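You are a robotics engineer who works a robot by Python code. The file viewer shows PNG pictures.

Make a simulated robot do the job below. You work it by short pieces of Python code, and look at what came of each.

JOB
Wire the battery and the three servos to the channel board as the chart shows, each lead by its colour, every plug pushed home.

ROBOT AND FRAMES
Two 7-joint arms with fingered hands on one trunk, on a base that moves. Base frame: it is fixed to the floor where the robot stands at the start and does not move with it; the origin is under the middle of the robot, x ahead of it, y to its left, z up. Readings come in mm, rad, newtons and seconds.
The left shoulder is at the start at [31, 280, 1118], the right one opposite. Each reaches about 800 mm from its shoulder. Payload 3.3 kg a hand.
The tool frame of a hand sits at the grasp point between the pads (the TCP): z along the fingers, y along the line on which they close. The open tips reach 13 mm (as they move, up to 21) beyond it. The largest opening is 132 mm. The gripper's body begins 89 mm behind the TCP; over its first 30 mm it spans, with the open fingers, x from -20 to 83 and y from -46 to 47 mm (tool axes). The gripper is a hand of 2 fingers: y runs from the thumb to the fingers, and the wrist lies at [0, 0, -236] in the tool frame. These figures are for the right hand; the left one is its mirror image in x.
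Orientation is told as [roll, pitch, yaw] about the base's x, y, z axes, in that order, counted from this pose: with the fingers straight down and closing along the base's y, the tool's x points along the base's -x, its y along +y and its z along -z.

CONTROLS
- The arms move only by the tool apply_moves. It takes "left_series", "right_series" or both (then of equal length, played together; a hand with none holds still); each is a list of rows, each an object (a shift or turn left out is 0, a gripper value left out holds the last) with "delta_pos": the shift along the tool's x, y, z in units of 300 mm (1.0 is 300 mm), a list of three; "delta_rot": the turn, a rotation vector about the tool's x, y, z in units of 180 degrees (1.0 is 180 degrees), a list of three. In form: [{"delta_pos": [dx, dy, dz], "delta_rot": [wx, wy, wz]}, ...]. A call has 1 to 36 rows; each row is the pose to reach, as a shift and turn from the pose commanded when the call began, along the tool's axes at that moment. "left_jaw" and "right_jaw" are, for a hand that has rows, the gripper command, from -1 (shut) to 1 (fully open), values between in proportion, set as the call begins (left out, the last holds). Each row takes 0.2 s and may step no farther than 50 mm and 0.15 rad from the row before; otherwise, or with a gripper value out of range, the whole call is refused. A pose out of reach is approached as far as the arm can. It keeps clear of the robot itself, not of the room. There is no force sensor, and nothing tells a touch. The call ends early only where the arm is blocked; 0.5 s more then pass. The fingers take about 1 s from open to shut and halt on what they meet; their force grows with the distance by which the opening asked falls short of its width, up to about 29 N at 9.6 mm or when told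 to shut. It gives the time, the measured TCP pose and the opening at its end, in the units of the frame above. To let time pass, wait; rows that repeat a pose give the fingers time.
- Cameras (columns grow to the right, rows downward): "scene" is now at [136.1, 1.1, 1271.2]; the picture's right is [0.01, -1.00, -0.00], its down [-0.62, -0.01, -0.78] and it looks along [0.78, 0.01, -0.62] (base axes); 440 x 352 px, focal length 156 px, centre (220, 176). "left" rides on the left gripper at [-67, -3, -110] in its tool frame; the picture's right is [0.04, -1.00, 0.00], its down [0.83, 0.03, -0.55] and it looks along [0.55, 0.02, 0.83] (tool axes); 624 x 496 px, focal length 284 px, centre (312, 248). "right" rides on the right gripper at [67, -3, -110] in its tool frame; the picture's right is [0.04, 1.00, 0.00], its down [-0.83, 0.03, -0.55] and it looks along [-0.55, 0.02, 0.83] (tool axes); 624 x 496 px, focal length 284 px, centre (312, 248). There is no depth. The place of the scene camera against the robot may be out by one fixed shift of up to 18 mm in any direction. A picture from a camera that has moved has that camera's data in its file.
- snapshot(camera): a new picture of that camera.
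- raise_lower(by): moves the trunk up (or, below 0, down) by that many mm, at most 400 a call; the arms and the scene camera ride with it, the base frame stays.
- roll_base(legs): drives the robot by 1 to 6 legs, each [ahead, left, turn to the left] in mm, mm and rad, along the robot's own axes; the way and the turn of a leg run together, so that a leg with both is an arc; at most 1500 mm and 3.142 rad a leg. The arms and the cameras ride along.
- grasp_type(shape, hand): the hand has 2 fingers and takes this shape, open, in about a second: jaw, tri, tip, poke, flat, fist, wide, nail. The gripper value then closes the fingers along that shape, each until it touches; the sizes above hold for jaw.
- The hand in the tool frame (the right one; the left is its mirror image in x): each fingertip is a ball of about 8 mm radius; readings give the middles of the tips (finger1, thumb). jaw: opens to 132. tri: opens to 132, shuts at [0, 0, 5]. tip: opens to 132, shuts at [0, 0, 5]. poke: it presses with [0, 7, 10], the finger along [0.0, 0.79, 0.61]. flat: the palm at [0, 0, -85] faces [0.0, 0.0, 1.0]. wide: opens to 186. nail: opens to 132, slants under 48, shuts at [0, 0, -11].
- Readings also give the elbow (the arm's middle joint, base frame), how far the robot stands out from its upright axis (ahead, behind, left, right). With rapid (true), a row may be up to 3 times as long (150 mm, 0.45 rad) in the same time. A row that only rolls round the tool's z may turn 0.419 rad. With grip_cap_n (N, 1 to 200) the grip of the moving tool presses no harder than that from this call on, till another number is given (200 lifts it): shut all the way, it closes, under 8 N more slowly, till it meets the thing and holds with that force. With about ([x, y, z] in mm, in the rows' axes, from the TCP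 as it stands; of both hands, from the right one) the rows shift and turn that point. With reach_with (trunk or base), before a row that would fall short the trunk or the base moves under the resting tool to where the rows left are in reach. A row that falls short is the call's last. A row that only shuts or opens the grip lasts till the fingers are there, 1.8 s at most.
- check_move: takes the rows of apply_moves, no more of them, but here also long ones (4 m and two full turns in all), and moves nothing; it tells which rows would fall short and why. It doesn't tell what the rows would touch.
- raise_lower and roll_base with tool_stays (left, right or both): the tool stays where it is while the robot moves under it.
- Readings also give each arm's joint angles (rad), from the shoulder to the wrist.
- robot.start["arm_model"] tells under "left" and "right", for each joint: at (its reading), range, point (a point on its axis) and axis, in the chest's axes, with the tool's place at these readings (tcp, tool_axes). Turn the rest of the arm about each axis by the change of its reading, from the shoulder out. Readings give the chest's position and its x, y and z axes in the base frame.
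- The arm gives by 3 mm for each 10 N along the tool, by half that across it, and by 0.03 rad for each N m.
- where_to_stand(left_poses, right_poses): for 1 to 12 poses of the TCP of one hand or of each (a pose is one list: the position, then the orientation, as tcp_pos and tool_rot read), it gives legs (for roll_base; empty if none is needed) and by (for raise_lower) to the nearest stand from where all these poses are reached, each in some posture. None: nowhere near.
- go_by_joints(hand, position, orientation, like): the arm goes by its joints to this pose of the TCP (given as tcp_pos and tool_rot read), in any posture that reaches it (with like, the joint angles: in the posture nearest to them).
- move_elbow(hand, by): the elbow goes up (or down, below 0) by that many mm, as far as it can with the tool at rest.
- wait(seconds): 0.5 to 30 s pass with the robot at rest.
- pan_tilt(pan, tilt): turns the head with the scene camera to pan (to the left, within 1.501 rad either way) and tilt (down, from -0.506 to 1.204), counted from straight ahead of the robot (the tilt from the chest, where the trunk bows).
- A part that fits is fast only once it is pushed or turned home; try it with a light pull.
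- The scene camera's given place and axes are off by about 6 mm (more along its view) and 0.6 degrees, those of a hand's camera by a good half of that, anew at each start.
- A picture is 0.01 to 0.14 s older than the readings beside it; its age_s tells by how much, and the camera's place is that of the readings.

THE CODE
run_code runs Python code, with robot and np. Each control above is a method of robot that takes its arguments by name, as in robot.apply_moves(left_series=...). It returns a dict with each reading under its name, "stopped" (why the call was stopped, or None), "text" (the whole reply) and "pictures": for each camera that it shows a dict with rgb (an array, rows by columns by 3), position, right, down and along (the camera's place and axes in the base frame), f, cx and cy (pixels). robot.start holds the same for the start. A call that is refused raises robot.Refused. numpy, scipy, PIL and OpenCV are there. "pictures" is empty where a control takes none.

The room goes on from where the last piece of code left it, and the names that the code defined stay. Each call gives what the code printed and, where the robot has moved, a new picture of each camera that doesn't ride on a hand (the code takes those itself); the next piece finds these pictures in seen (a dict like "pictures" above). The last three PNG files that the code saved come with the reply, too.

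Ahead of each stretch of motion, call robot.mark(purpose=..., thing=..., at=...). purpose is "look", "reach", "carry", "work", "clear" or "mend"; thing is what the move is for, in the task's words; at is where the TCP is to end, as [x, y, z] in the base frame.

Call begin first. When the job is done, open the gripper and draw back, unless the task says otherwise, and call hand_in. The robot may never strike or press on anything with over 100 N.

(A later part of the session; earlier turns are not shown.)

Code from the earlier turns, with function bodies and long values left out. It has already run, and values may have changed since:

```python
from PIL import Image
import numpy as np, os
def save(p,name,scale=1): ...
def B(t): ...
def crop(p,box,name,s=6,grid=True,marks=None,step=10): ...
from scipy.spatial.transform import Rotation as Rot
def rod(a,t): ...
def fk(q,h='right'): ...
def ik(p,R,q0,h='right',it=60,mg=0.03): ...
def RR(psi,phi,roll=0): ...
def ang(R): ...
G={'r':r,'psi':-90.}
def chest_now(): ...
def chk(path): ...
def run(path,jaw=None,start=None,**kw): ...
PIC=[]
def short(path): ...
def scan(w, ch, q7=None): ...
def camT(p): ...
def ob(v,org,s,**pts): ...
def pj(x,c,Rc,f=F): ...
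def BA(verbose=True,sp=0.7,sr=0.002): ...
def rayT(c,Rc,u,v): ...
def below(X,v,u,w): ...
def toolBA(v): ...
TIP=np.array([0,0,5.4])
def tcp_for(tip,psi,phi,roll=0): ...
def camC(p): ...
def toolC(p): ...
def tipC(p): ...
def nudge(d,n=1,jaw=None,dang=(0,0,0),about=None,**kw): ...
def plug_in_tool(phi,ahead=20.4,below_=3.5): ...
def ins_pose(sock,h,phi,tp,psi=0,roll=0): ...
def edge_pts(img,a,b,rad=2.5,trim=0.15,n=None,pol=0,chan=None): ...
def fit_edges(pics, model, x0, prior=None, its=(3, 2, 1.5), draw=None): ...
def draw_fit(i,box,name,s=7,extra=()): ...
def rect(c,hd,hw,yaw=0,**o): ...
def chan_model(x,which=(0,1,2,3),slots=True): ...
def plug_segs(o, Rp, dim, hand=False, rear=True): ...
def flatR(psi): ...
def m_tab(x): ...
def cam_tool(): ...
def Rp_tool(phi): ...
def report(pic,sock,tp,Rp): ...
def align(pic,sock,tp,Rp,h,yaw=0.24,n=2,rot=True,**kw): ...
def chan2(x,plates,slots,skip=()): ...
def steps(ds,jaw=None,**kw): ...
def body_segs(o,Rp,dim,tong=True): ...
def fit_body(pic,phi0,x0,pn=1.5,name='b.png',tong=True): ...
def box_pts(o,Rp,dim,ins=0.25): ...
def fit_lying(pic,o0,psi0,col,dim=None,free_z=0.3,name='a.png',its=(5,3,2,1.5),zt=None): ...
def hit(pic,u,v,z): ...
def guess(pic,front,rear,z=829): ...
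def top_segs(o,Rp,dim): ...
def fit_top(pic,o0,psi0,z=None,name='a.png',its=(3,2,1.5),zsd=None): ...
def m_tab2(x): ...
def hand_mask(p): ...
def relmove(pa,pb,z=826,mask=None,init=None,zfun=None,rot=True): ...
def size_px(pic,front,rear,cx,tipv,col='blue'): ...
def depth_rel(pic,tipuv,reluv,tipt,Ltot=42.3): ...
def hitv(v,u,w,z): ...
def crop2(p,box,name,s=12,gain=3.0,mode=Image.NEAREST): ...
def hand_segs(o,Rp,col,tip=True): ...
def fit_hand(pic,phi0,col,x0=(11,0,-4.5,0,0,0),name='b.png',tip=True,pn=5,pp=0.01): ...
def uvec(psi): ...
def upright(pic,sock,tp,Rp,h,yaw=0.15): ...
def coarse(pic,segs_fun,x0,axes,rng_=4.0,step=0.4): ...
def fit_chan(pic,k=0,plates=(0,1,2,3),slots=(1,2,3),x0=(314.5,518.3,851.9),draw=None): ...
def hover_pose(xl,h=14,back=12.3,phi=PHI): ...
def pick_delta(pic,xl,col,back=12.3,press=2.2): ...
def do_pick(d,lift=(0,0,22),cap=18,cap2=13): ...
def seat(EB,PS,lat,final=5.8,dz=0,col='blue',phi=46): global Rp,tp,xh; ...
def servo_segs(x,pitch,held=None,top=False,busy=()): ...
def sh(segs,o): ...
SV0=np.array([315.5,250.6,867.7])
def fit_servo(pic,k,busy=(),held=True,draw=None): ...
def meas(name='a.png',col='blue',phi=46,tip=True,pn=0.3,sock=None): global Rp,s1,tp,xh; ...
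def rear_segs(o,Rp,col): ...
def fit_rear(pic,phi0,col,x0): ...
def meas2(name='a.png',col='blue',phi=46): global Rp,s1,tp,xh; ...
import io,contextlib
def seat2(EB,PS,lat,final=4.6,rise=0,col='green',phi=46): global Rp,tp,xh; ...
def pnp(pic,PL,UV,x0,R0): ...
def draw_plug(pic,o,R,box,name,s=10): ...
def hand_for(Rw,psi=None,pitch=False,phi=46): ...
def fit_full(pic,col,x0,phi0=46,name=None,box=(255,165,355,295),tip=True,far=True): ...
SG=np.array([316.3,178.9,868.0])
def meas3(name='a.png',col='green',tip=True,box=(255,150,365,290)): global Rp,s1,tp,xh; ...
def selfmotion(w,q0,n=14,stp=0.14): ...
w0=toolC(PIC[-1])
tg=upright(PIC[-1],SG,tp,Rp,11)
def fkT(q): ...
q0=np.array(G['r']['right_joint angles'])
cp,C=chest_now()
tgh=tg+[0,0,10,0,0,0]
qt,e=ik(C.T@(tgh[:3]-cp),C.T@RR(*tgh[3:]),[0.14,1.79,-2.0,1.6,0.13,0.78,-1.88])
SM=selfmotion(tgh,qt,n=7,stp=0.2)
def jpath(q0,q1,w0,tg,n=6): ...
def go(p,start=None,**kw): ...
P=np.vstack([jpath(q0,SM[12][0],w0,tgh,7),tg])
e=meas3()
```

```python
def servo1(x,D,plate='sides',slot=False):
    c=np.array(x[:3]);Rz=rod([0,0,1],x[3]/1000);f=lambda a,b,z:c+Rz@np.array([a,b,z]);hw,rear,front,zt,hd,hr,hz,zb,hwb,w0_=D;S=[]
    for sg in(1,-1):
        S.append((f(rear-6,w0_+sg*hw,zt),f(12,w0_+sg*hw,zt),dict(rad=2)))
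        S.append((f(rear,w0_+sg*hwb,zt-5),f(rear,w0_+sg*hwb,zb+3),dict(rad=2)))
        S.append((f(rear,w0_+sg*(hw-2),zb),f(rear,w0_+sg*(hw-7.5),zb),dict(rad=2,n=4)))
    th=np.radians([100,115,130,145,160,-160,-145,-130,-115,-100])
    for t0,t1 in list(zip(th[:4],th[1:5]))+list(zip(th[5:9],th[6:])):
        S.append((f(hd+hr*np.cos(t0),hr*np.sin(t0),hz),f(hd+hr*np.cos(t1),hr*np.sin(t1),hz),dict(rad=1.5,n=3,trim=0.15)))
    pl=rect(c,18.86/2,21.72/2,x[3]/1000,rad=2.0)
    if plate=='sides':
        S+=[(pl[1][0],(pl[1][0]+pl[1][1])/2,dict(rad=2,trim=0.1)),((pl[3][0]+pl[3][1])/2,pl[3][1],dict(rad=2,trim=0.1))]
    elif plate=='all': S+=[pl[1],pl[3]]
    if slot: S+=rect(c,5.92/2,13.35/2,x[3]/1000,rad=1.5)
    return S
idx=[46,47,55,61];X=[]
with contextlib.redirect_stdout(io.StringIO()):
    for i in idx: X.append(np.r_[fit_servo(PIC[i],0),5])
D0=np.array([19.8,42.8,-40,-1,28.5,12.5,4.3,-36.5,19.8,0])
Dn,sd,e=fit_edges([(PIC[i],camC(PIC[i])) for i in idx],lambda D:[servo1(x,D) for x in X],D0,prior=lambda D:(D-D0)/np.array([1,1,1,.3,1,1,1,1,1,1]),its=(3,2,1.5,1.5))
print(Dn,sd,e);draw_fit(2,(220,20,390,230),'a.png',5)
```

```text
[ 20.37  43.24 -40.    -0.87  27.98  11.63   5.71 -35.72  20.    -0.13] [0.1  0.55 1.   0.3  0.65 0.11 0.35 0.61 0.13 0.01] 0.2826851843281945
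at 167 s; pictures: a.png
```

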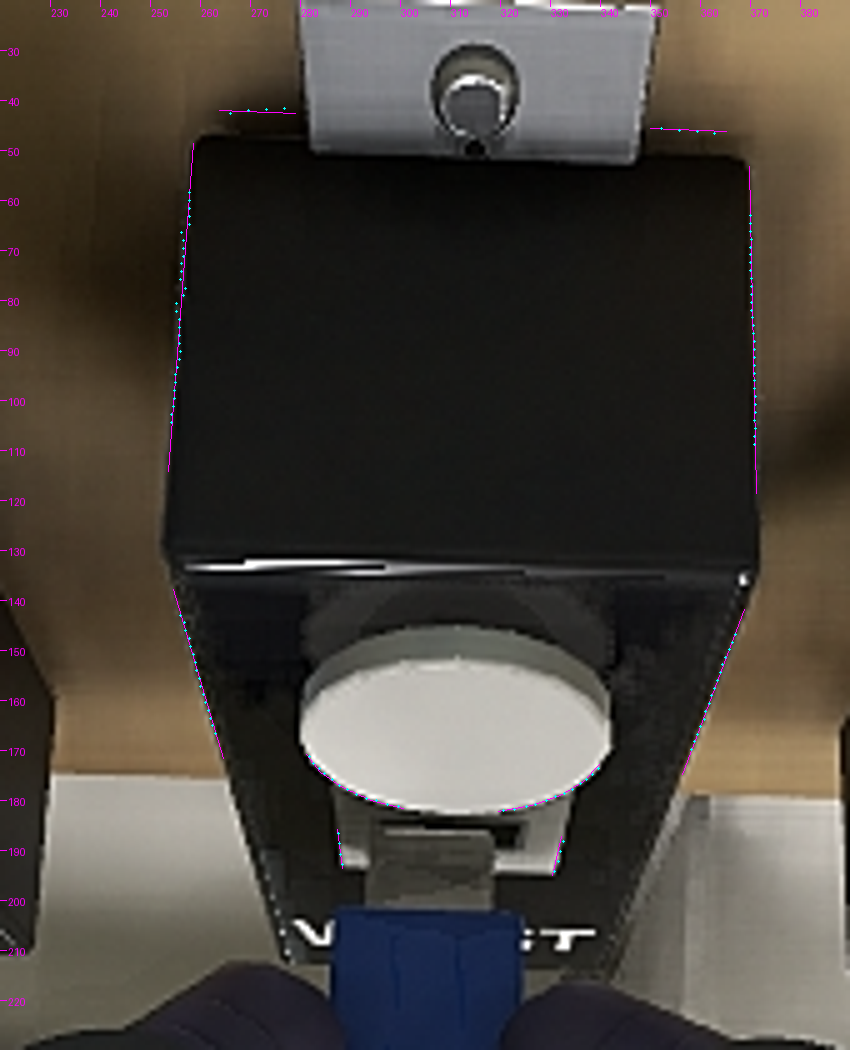

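```python
D0=np.array([20.1,41.3,-40,-1,28.0,11.7,5.5,-35.5,20.3,-0.1])
x86=np.array([315.5,178.1,869.3,5])
def mod(v): return [servo1(x,v[:10]) for x in X]+[servo1(v[10:],v[:10],'all',True)+[(rect(v[10:13],18.86/2,21.72/2,v[13]/1000)[0][0],0.55*rect(v[10:13],18.86/2,21.72/2,v[13]/1000)[0][0]+0.45*rect(v[10:13],18.86/2,21.72/2,v[13]/1000)[0][1],dict(rad=1.5))]]
v0=np.r_[D0,x86]
v,sd,e=fit_edges([(PIC[i],camC(PIC[i])) for i in idx+[86]],mod,v0,prior=lambda v:(v-v0)/np.array([1,1,1,.3,1,1,1,1,1,1,3,3,3,5]),its=(3,2,1.5,1.5))
print(v,sd,e);draw_fit(4,(240,30,390,230),'a.png',5);draw_fit(2,(220,20,390,230),'c.png',5)
DS=v[:10].copy()
def fit_sv(pic,x0,plate='sides',slot=False,draw=None):
    x0=np.array(x0[:3],float)
    x1=x0+coarse(pic,lambda x:servo1(np.r_[x,5],DS,plate,slot),x0,([0,1,0],[0,0,1]))
    x,sd,e=fit_edges([(pic,camC(pic))],lambda x:[servo1(x,DS,plate,slot)],np.r_[x1,5],prior=lambda x:np.r_[(x[:3]-x0)/2,(x[3]-5)/4],its=(3,2,1.5,1.5))
    print('servo',x,sd,round(e,2))
    if draw: draw_fit(0,draw,'c.png',4)
    return x[:3]
for i in (48,56,62,63): print(fit_sv(PIC[i],SV0)-fit_servo(PIC[i],0))
s1=fit_sv(PIC[86],SG)
tp,Rp,xh=fit_full(PIC[86],'green',[12,-0.9,-1.6,-4,10.5,-0.7],tip=False,name='b.png');report(PIC[86],s1,tp,Rp)
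```

```text
[ 20.45  41.21 -40.    -1.1   28.    11.67   5.68 -35.69  20.47  -0.11 315.62 178.08 869.57   8.94] [0.06 0.26 1.   0.19 0.22 0.07 0.12 0.3  0.06 0.01 0.1  0.04 0.08 1.43] 0.23059672345109808
servo [314.11 250.79 869.13   8.73] [0.06 0.05 0.05 1.45] 0.19
servo [314.05 250.91 869.07   8.14] [0.12 0.05 0.05 0.83] 0.36
[ 0.06 -0.11  0.06]
servo [314.45 249.95 867.62   7.31] [0.06 0.05 0.05 1.4 ] 0.19
servo [314.38 249.98 867.61   4.88] [0.12 0.05 0.05 0.83] 0.33
[ 0.07 -0.03  0.01]
servo [314.63 251.   868.52   6.88] [0.06 0.05 0.04 1.56] 0.19
servo [314.29 251.19 868.35   9.99] [0.16 0.06 0.05 1.1 ] 0.45
[ 0.34 -0.19  0.17]
servo [315.84 249.72 868.16   7.04] [0.06 0.05 0.04 1.6 ] 0.23
servo [315.58 249.8  867.95   7.02] [0.15 0.06 0.05 1.06] 0.41
[ 0.26 -0.08  0.21]
servo [315.62 178.05 869.57   9.5 ] [0.07 0.05 0.08 1.47] 0.25
full fit [12.32 -0.72 -2.5  -3.31  9.84 -0.23] sd [0.17 0.08 0.37 1.1  0.61 0.3 ] e 0.51
tip-sock [1.34 4.29 8.56] axis [-0.    0.01 -1.  ] yaw -1.48
at 167 s; pictures: a.png, c.png, b.png
```

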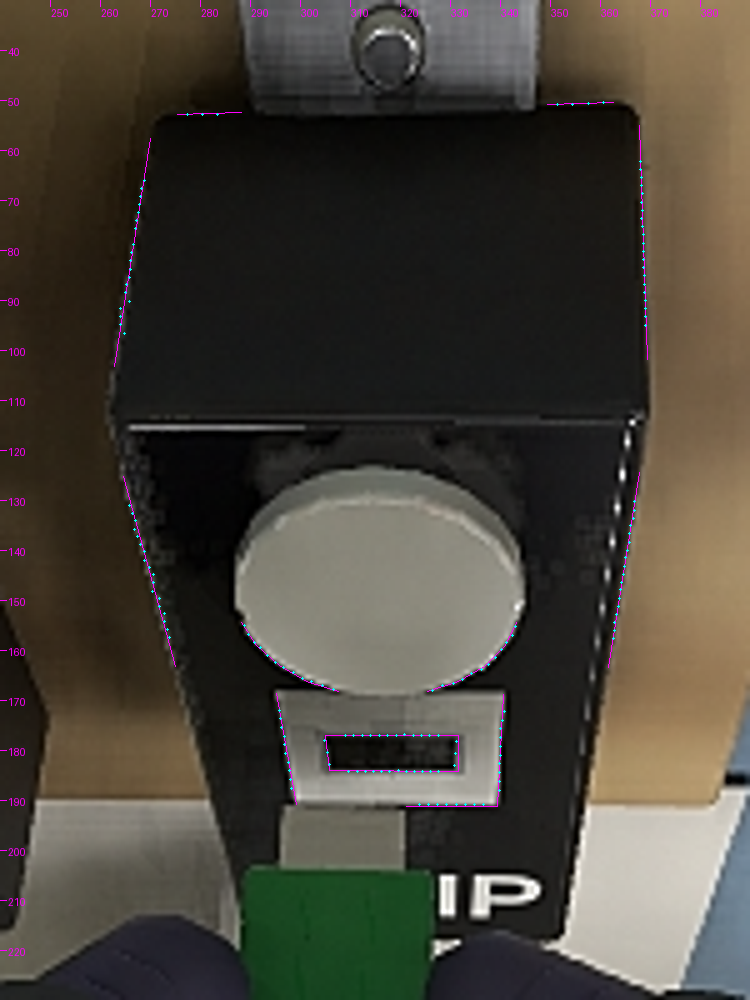

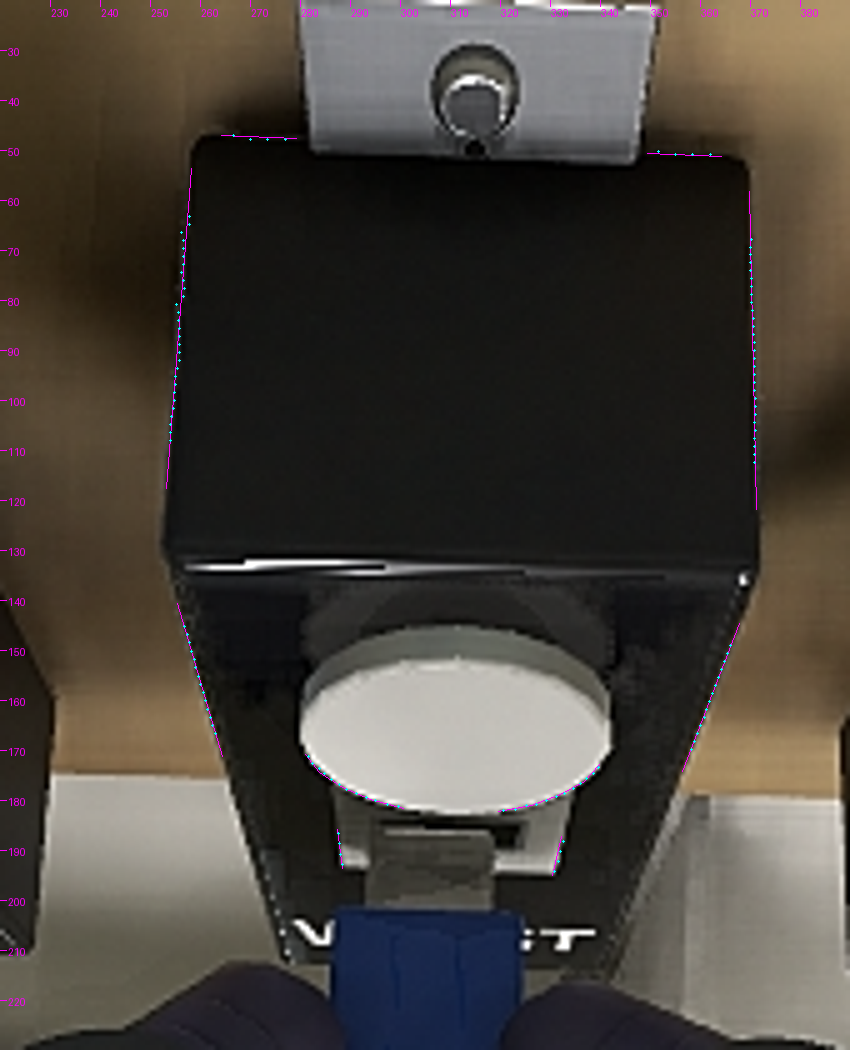

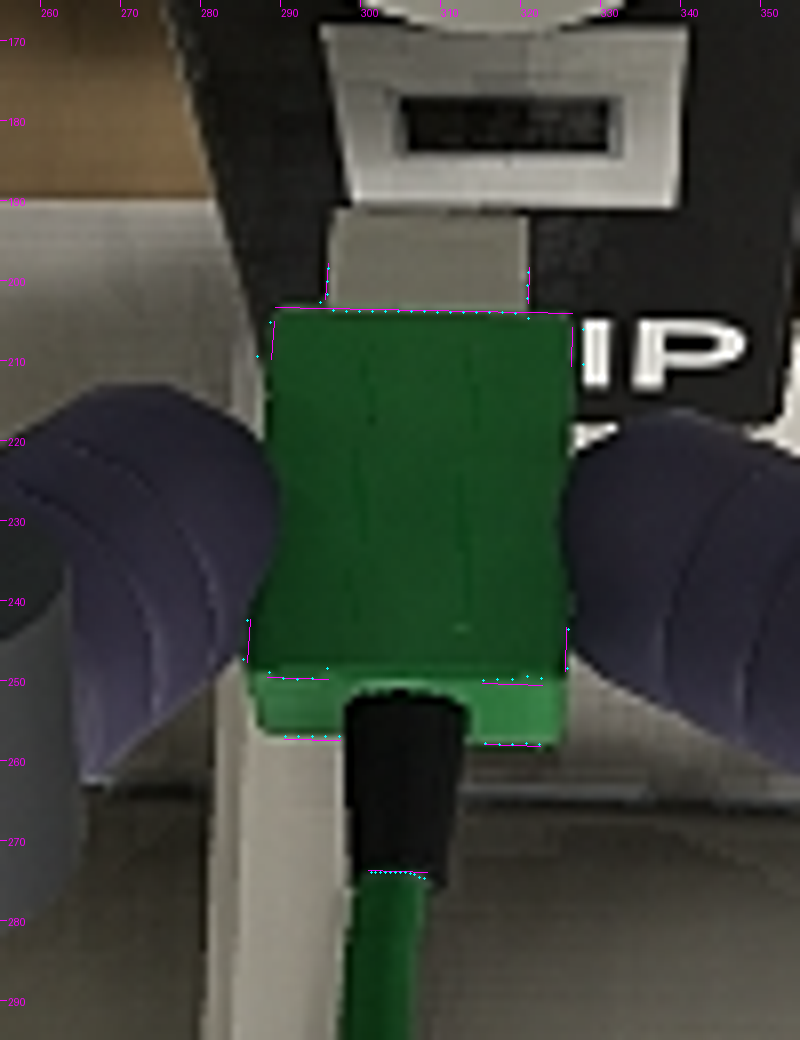

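```python
G['sock']=lambda p:fit_sv(p,SG)
tg=upright(PIC[-1],s1,tp,Rp,2.0,yaw=-0.3);w0=toolC(PIC[-1]);print(tg-w0)
robot.mark(purpose='work',thing='green lead',at=list(B(tg[:3])))
r=go(np.array([w0+(tg-w0)*[1,1,0.5,1,1,1],tg]))
e=meas3()
```

```text
[-1.36 -3.9  -6.56  1.19  0.09 -0.69]
t 168.3 stop None pose [321.4 178.6 898.6  -3.4 -34.4   0.6] w 15.4 q [-0.3   1.75 -1.73  1.58  0.36  0.75 -1.78] elb [ 407.3  276.  1334.8] chest [-146.8  404.  1309.3]
PIC 87
full fit [12.07 -0.7  -2.11 -3.29 10.93 -0.15] sd [0.15 0.09 0.37 0.86 0.43 0.24] e 0.33
servo [316.91 177.18 868.21   8.24] [0.07 0.05 0.07 1.46] 0.29
tip-sock [ 1.44 -0.23  3.85] axis [-0.02  0.01 -1.  ] yaw -0.28
ball-sock [ 1.74  0.24 24.91]
at 169 s; pictures: scene, b.png, a.png
```

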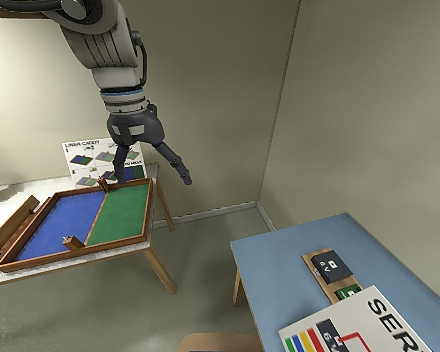

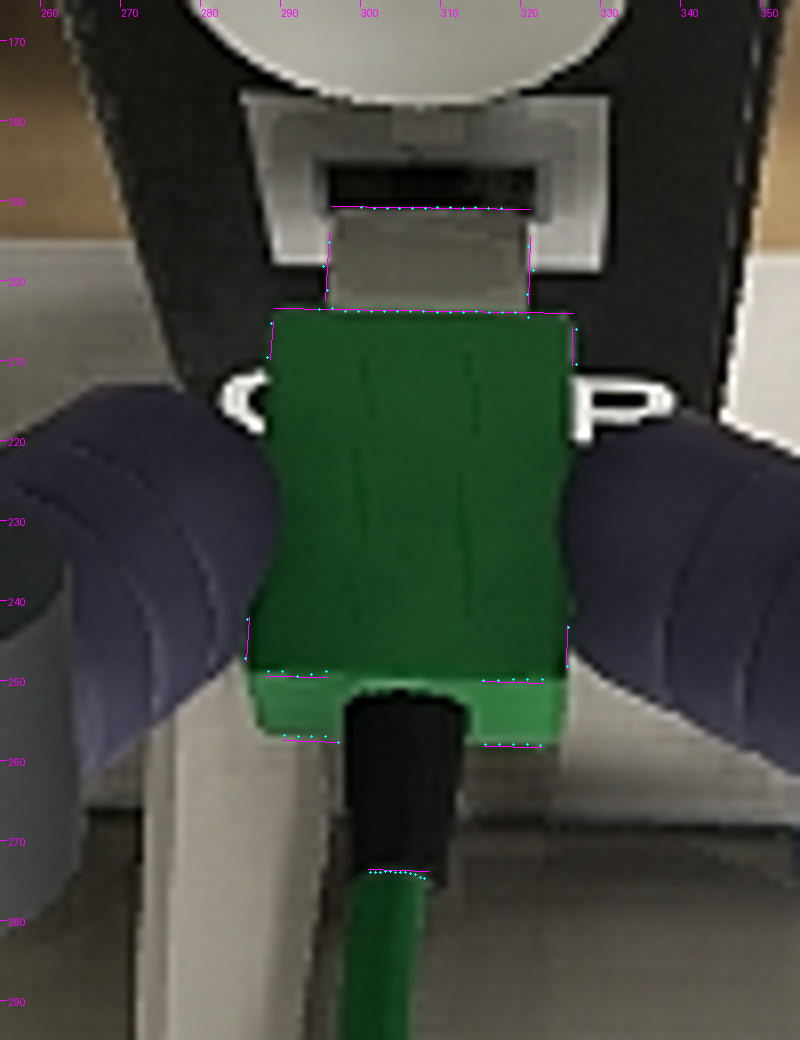

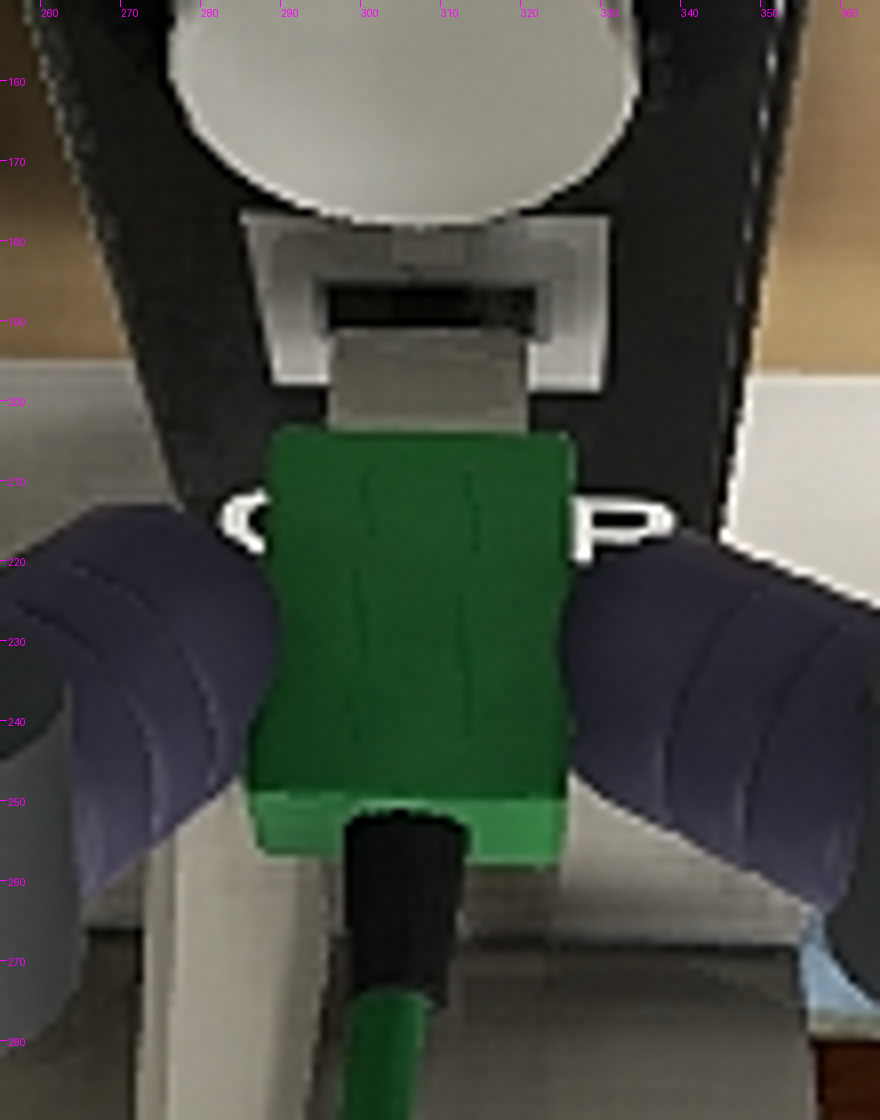

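```python
r=steps([[-1.4,0.2,-1.6],[-1.4,0.2,-2.9]])
e=meas3()
```

```text
t 169.1 stop None pose [320.7 178.1 895.7  -3.5 -34.6   0.6] w 15.4 q [-0.3   1.74 -1.73  1.58  0.36  0.75 -1.78] elb [ 405.7  273.7 1329.6] chest [-146.8  404.  1309.3]
PIC 88
full fit [12.07 -0.75 -2.04 -3.45 11.04 -0.17] sd [0.16 0.09 0.38 0.92 0.43 0.24] e 0.37
servo [315.64 178.   868.88   6.68] [0.07 0.04 0.07 1.31] 0.29
tip-sock [-0.16 -1.01  1.19] axis [-0.03  0.01 -1.  ] yaw -0.1
ball-sock [ 0.09 -0.47 22.23]
at 169 s; pictures: scene, b.png, a.png
```

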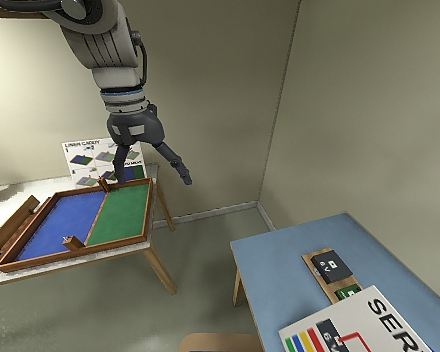

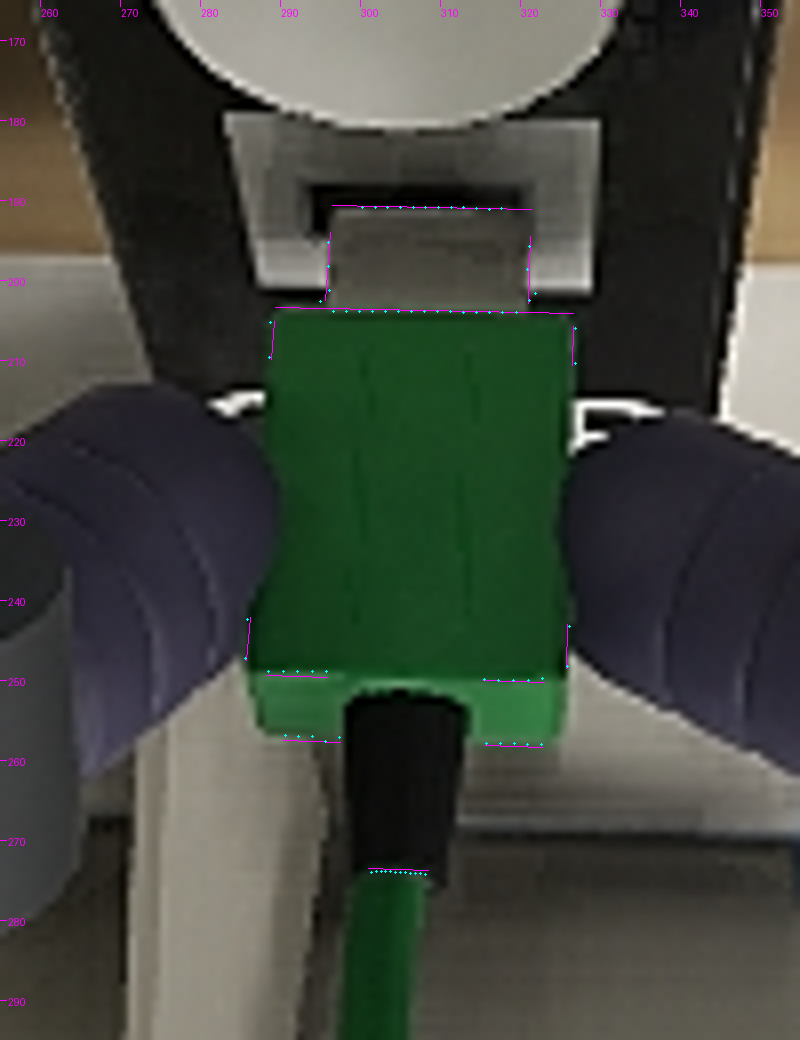

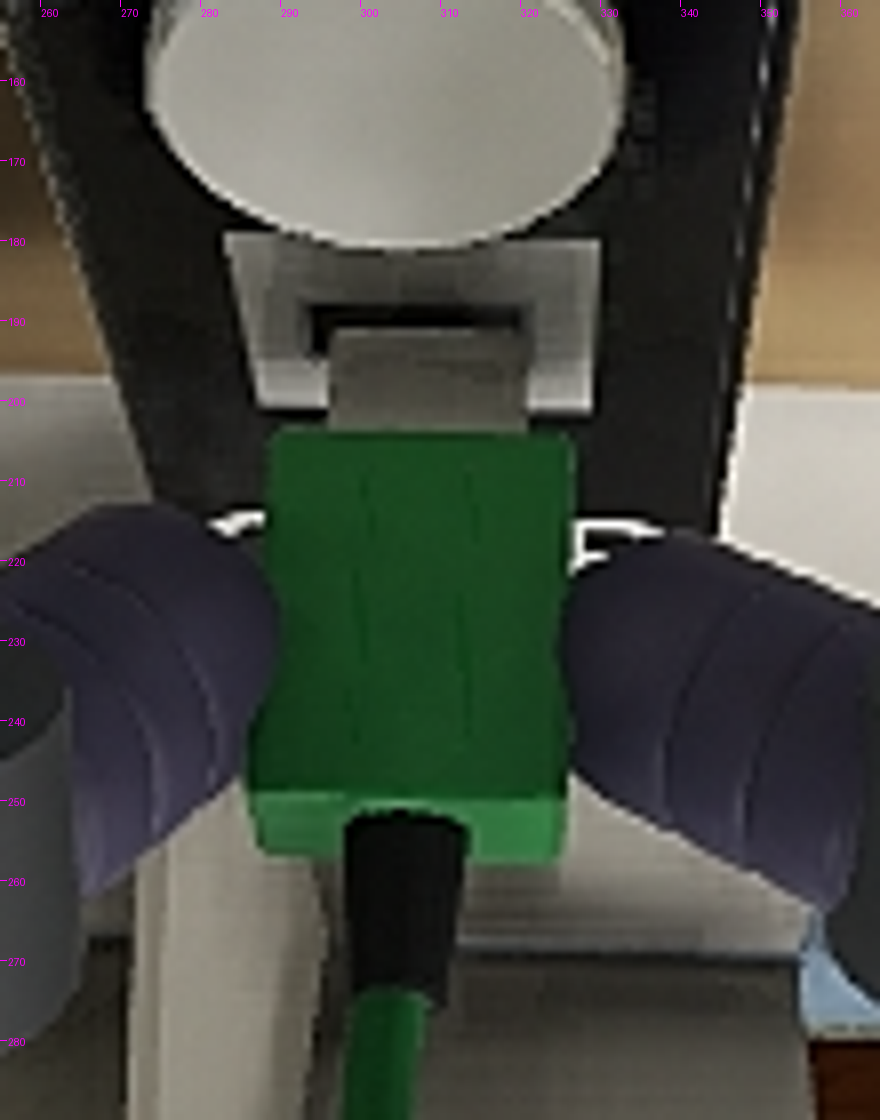

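```python
robot.mark(purpose='work',thing='green lead',at=list(B(toolC(PIC[-1])[:3]+[0,0.8,-5])))
r=steps([[0,0.85,0],[0,0.85,-1],[-0.1,0.8,-3.2],[-0.2,0.75,-5.8]])
xh[0]-=0.8
e=meas3(tip=False)
```

```text
t 170.7 stop None pose [321.1 177.5 892.4  -3.5 -34.4   0.7] w 15.7 q [-0.3   1.73 -1.72  1.57  0.35  0.74 -1.78] elb [ 407.7  275.6 1330.9] chest [-149.3  403.6 1310. ]
PIC 89
full fit [11.44 -0.68 -1.39 -4.82  9.39 -0.47] sd [0.16 0.11 0.36 1.11 0.63 0.28] e 0.52
servo [316.45 178.79 868.35   7.16] [0.07 0.05 0.06 1.44] 0.28
tip-sock [ 0.4  -0.35 -1.1 ] axis [ 0. -0. -1.] yaw 1.17
ball-sock [-0.11  0.24 19.22]
at 171 s; pictures: scene, b.png, a.png
```

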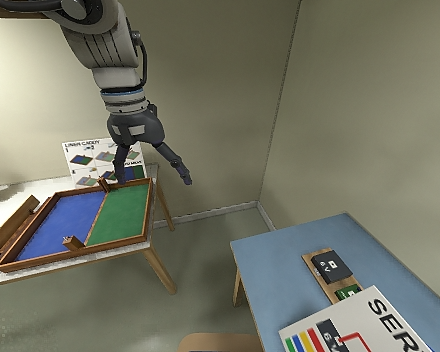

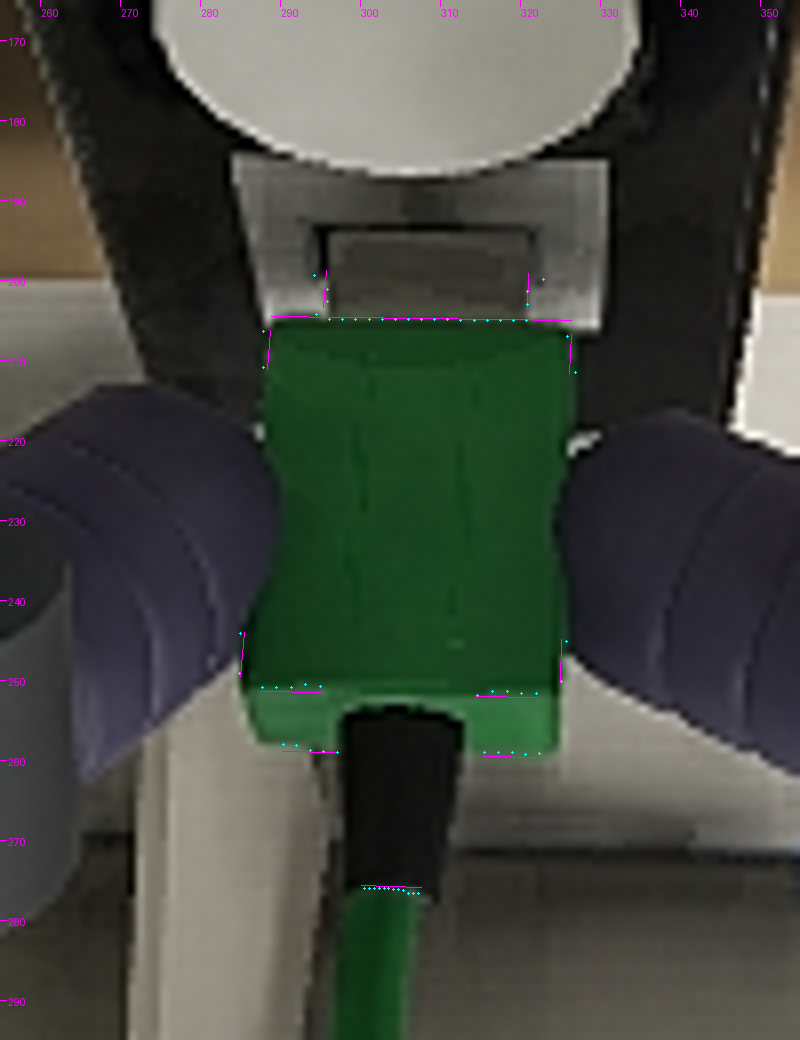

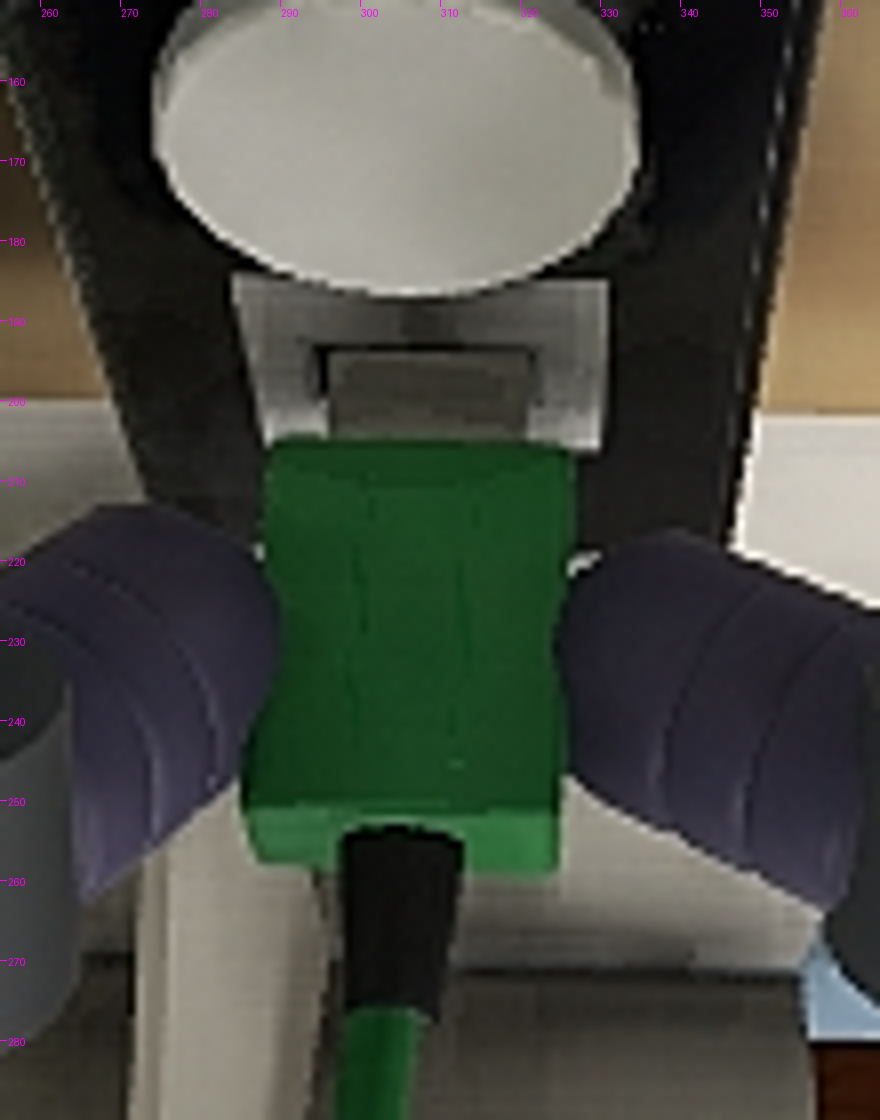

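```python
r=steps([[0,0.1,-2.2],[0,0.1,-4.5]])
xh[0]-=0.5
e=meas3(tip=False)
```

```text
t 171.4 stop None pose [320.2 177.2 888.   -3.4 -34.6   0.6] w 16.7 q [-0.29  1.72 -1.72  1.55  0.35  0.75 -1.77] elb [ 407.8  274.8 1326.3] chest [-149.6  403.8 1310. ]
PIC 90
full fit [ 9.93 -0.25 -0.6  -3.25 12.2   0.98] sd [0.2  0.11 0.43 1.01 0.67 0.27] e 0.55
servo [315.13 178.24 868.45   5.49] [0.07 0.04 0.06 1.32] 0.28
tip-sock [ 0.64  0.26 -3.28] axis [-0.05  0.03 -1.  ] yaw -0.25
ball-sock [ 0.05  0.23 15.4 ]
at 171 s; pictures: scene, b.png, a.png
```

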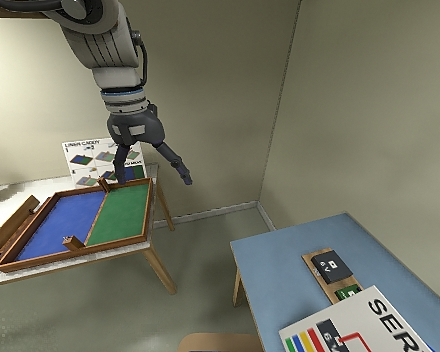

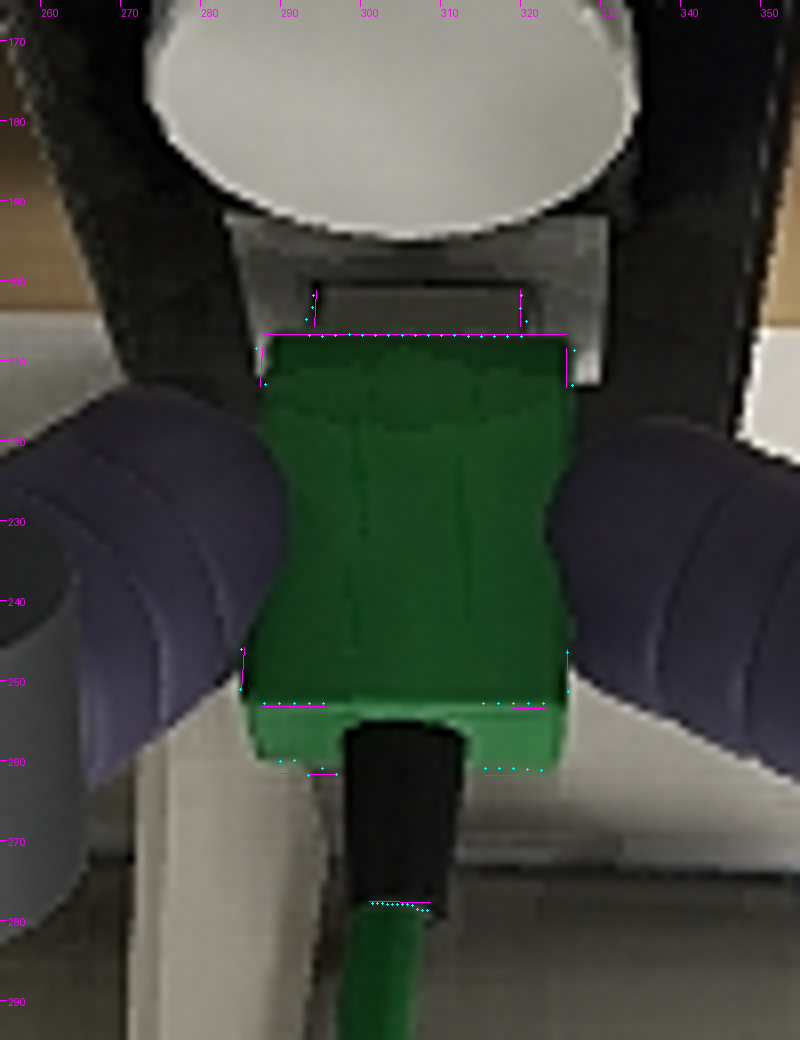

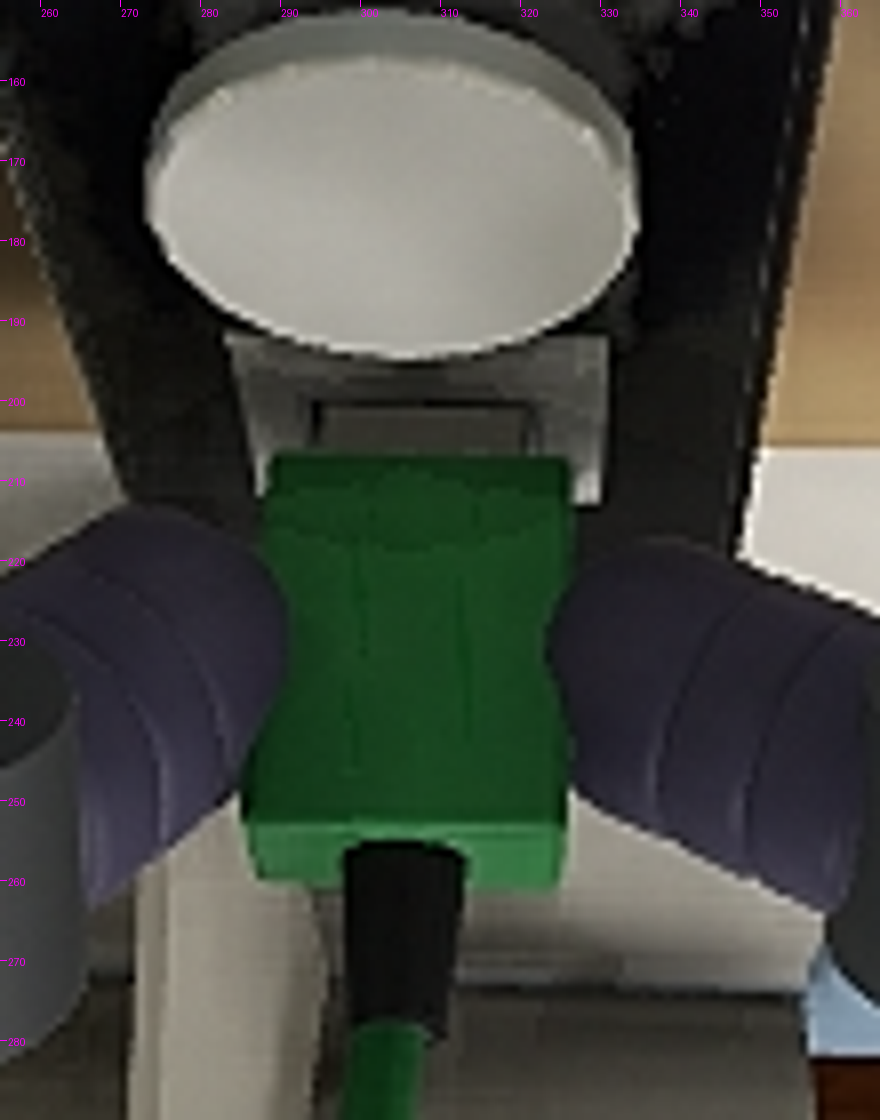

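```python
robot.mark(purpose='work',thing='green lead',at=list(B(toolC(PIC[-1])[:3]+[0,0,-6])))
r=steps([[-0.1,0,-2.5],[-0.2,0,-5],[-0.3,0,-7.2]])
def fit_rear2(pic,col,x0,phi0=46):
    R0p=Rp_tool(phi0);x0=np.array(x0,float)
    def pose(x): return TIP+R0p@x[:3],R0p@Rot.from_rotvec(np.radians(x[3:6])).as_matrix()
    x,sd,e=fit_edges([(pic,cam_tool())],lambda x:[rear_segs(*pose(x),col)],x0,prior=lambda x:np.r_[(x[2]-x0[2])/0.02,(x[3]-x0[3])/0.01,(x[4]-x0[4])/0.01],its=(4,3,2,1.5))
    return x
xh=np.array([10.2,-0.5,-1.7,-3.4,10.3,0.])
e=meas2('a.png',col='green')
for i in (88,89,90): print(fit_rear2(PIC[i],'green',[11.3,-0.5,-1.7,-3.4,10.3,0.]))
```

```text
t 172.3 stop None pose [319.6 177.5 883.6  -3.4 -34.3   0.5] w 17.4 q [-0.29  1.7  -1.72  1.54  0.35  0.75 -1.77] elb [ 407.9  271.9 1322.9] chest [-149.1  405.4 1310.3]
PIC 91
rear fit [ 9.77 -0.39 -1.7  -3.4  10.3  -0.29] e 0.3
servo [314.64 177.24 868.04   6.85] [0.07 0.06 0.06 1.71] 0.4
tip-sock [-0.13 -0.28 -8.7 ] axis [-0.01  0.   -1.  ] yaw -0.22
ball-sock [ 0.06  0.01 10.01]
[12.04 -0.57 -1.7  -3.4  10.3   0.26]
[11.12 -0.74 -1.7  -3.4  10.3  -1.12]
[10.31 -0.75 -1.7  -3.4  10.3  -0.54]
at 172 s; pictures: scene, a.png
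```

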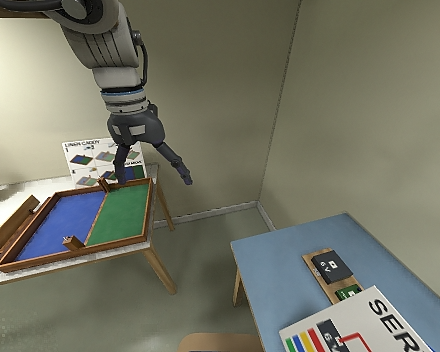

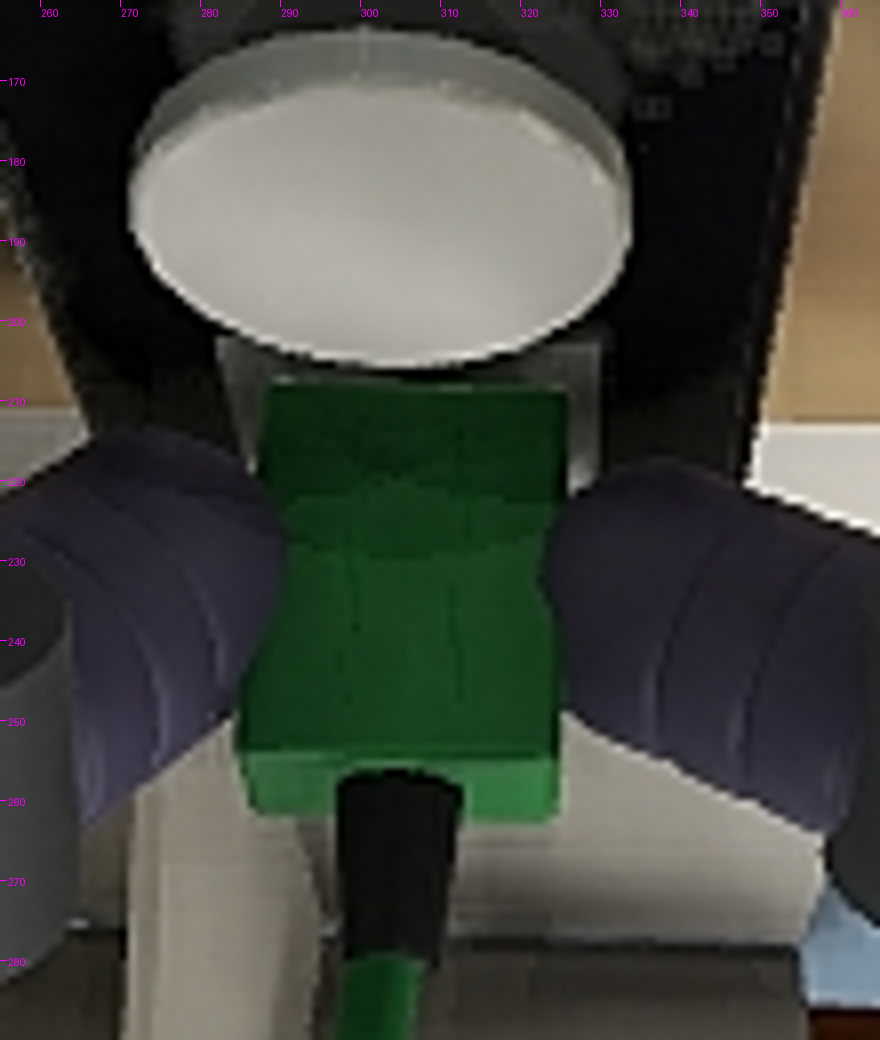

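```python
r=steps([[0.2,0,3.5],[0.3,0,6.4]])
xh[0]=11.4
e=meas2('a.png',col='green')
save(PIC[-1],'b.png',2)
```

```text
t 172.9 stop None pose [321.1 177.9 884.5  -3.4 -34.3   0.6] w 17.0 q [-0.29  1.71 -1.72  1.55  0.35  0.74 -1.77] elb [ 406.4  271.5 1323.8] chest [-147.5  404.1 1309.7]
PIC 92
rear fit [11.13 -0.38 -1.7  -3.4  10.3  -0.4 ] e 0.23
servo [316.2  178.33 868.65   7.11] [0.07 0.05 0.06 1.49] 0.33
tip-sock [ 0.47 -0.38 -8.45] axis [-0.01  0.   -1.  ] yaw -0.21
ball-sock [ 0.4  -0.12 11.62]
at 173 s; pictures: scene, a.png, b.png
```

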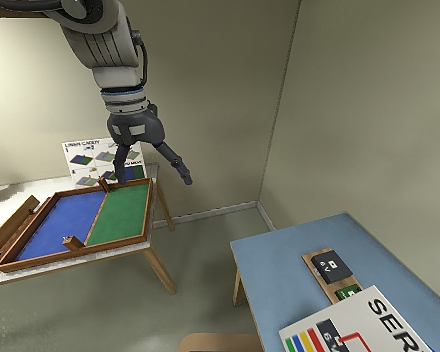

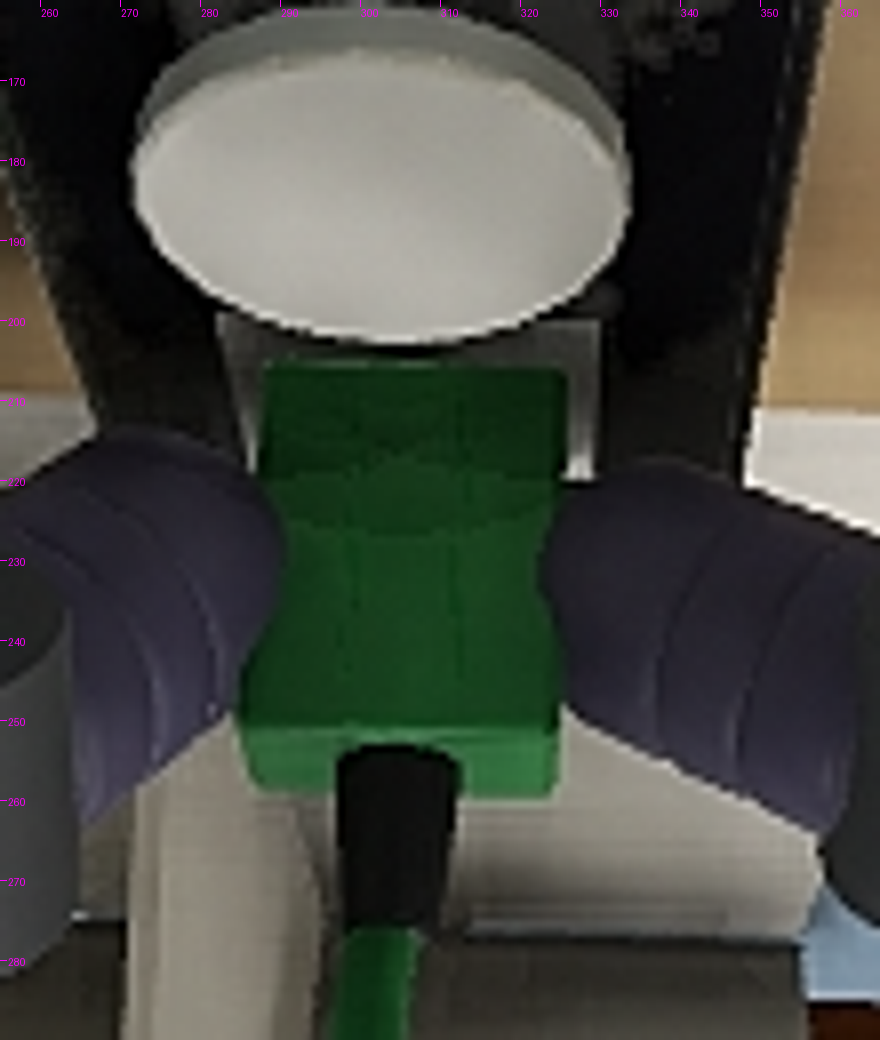

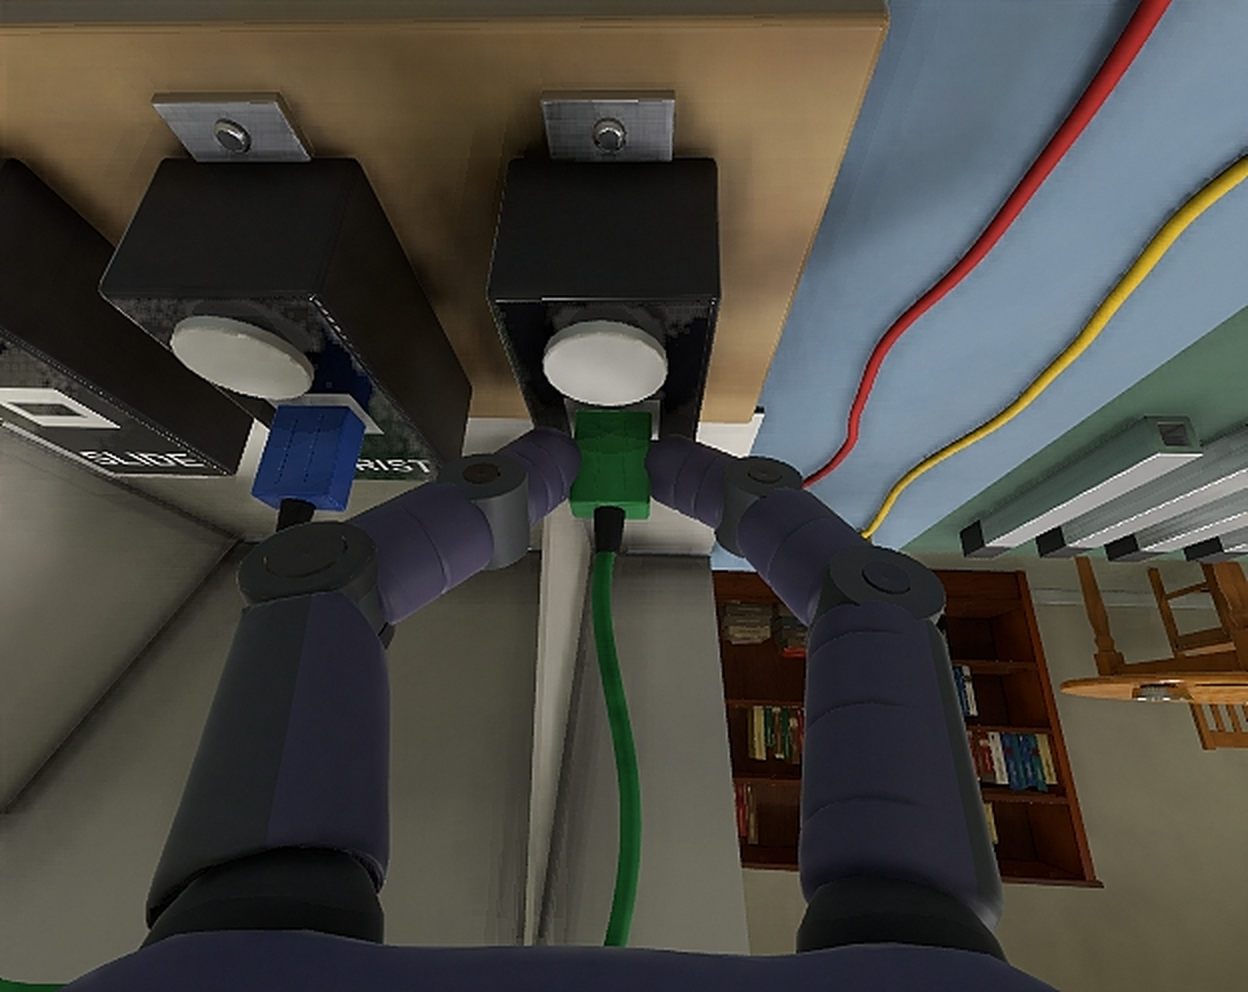

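```python
for i,col,x0 in [(5,'blue',[11,0,-4,0,0,0]),(6,'blue',[11,0,-4,0,0,0]),(8,'blue',[11,0,-4,0,0,0]),(24,'blue',[11,1,-4,0,0,0]),(25,'blue',[11,1,-4,0,0,0]),(42,'blue',[13,1,-4,0,0,0]),(43,'blue',[13,1,-4,0,0,0]),(67,'green',[10.4,1.5,-4,0,0,0]),(68,'green',[10.8,1.2,-4,0,0,1]),(79,'green',[13,1.2,-4,0,0,2])]:
    with contextlib.redirect_stdout(io.StringIO()):
        _,_,x=fit_hand(PIC[i],46,col,x0=x0,name=None,pp=3)
        _,_,x=fit_full(PIC[i],col,x)
    ft=np.array(PIC[i]['r']['right_fingertips']);print(i,x.round(1),'n@pinch',round(x[2]+x[0]*np.sin(np.radians(x[4])),1),ft[0,1]-ft[1,1],ft[:,2],PIC[i]['r']['right_width'])
W=Image.new('RGB',(1500,1100))
for k,i in enumerate((5,6,24,25,42,43,67,68,79)):
    crop(PIC[i],(275,185,335,295),'t.png',5,grid=False);W.paste(Image.open('t.png'),(300*(k%5),550*(k//5)))
W.save('a.png')
```

```text
5 [11.2 -0.1 -4.7 -2.4  2.8  0.4] n@pinch -4.2 30.700000000000003 [5.4 5. ] 13.3
6 [11.5  0.  -4.2 -1.5 -1.4  0.5] n@pinch -4.5 29.8 [3.8 4.2] 15.0
8 [  9.7   0.2   3.4  10.2 -22.1   0.8] n@pinch -0.3 29.3 [3.8 5.4] 14.9
24 [10.  -0.5 -3.9  0.8  0.6  0.3] n@pinch -3.8 29.9 [4.9 3.9] 15.1
25 [10.1 -0.9 -4.3 -2.5  1.4  1.5] n@pinch -4.0 28.5 [4.9 4.1] 14.2
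42 [12.7  1.1 -4.3 -0.3  3.7  1.5] n@pinch -3.5 29.7 [4.7 5. ] 13.2
43 [13.1  0.7 -3.2 -0.5  1.1  1.5] n@pinch -3.0 29.7 [4.7 5. ] 13.0
67 [10.3  1.7 -3.9 -1.5  0.3  0.4] n@pinch -3.9 28.5 [5.1 3.7] 14.9
68 [11.1  1.1 -4.  -1.6 -1.7  1.7] n@pinch -4.3 29.2 [5.2 5.3] 14.0
79 [13.2  1.3 -4.5  0.5  0.6  2.9] n@pinch -4.4 29.4 [4.5 5.6] 13.2
at 173 s; pictures: t.png, a.png
```

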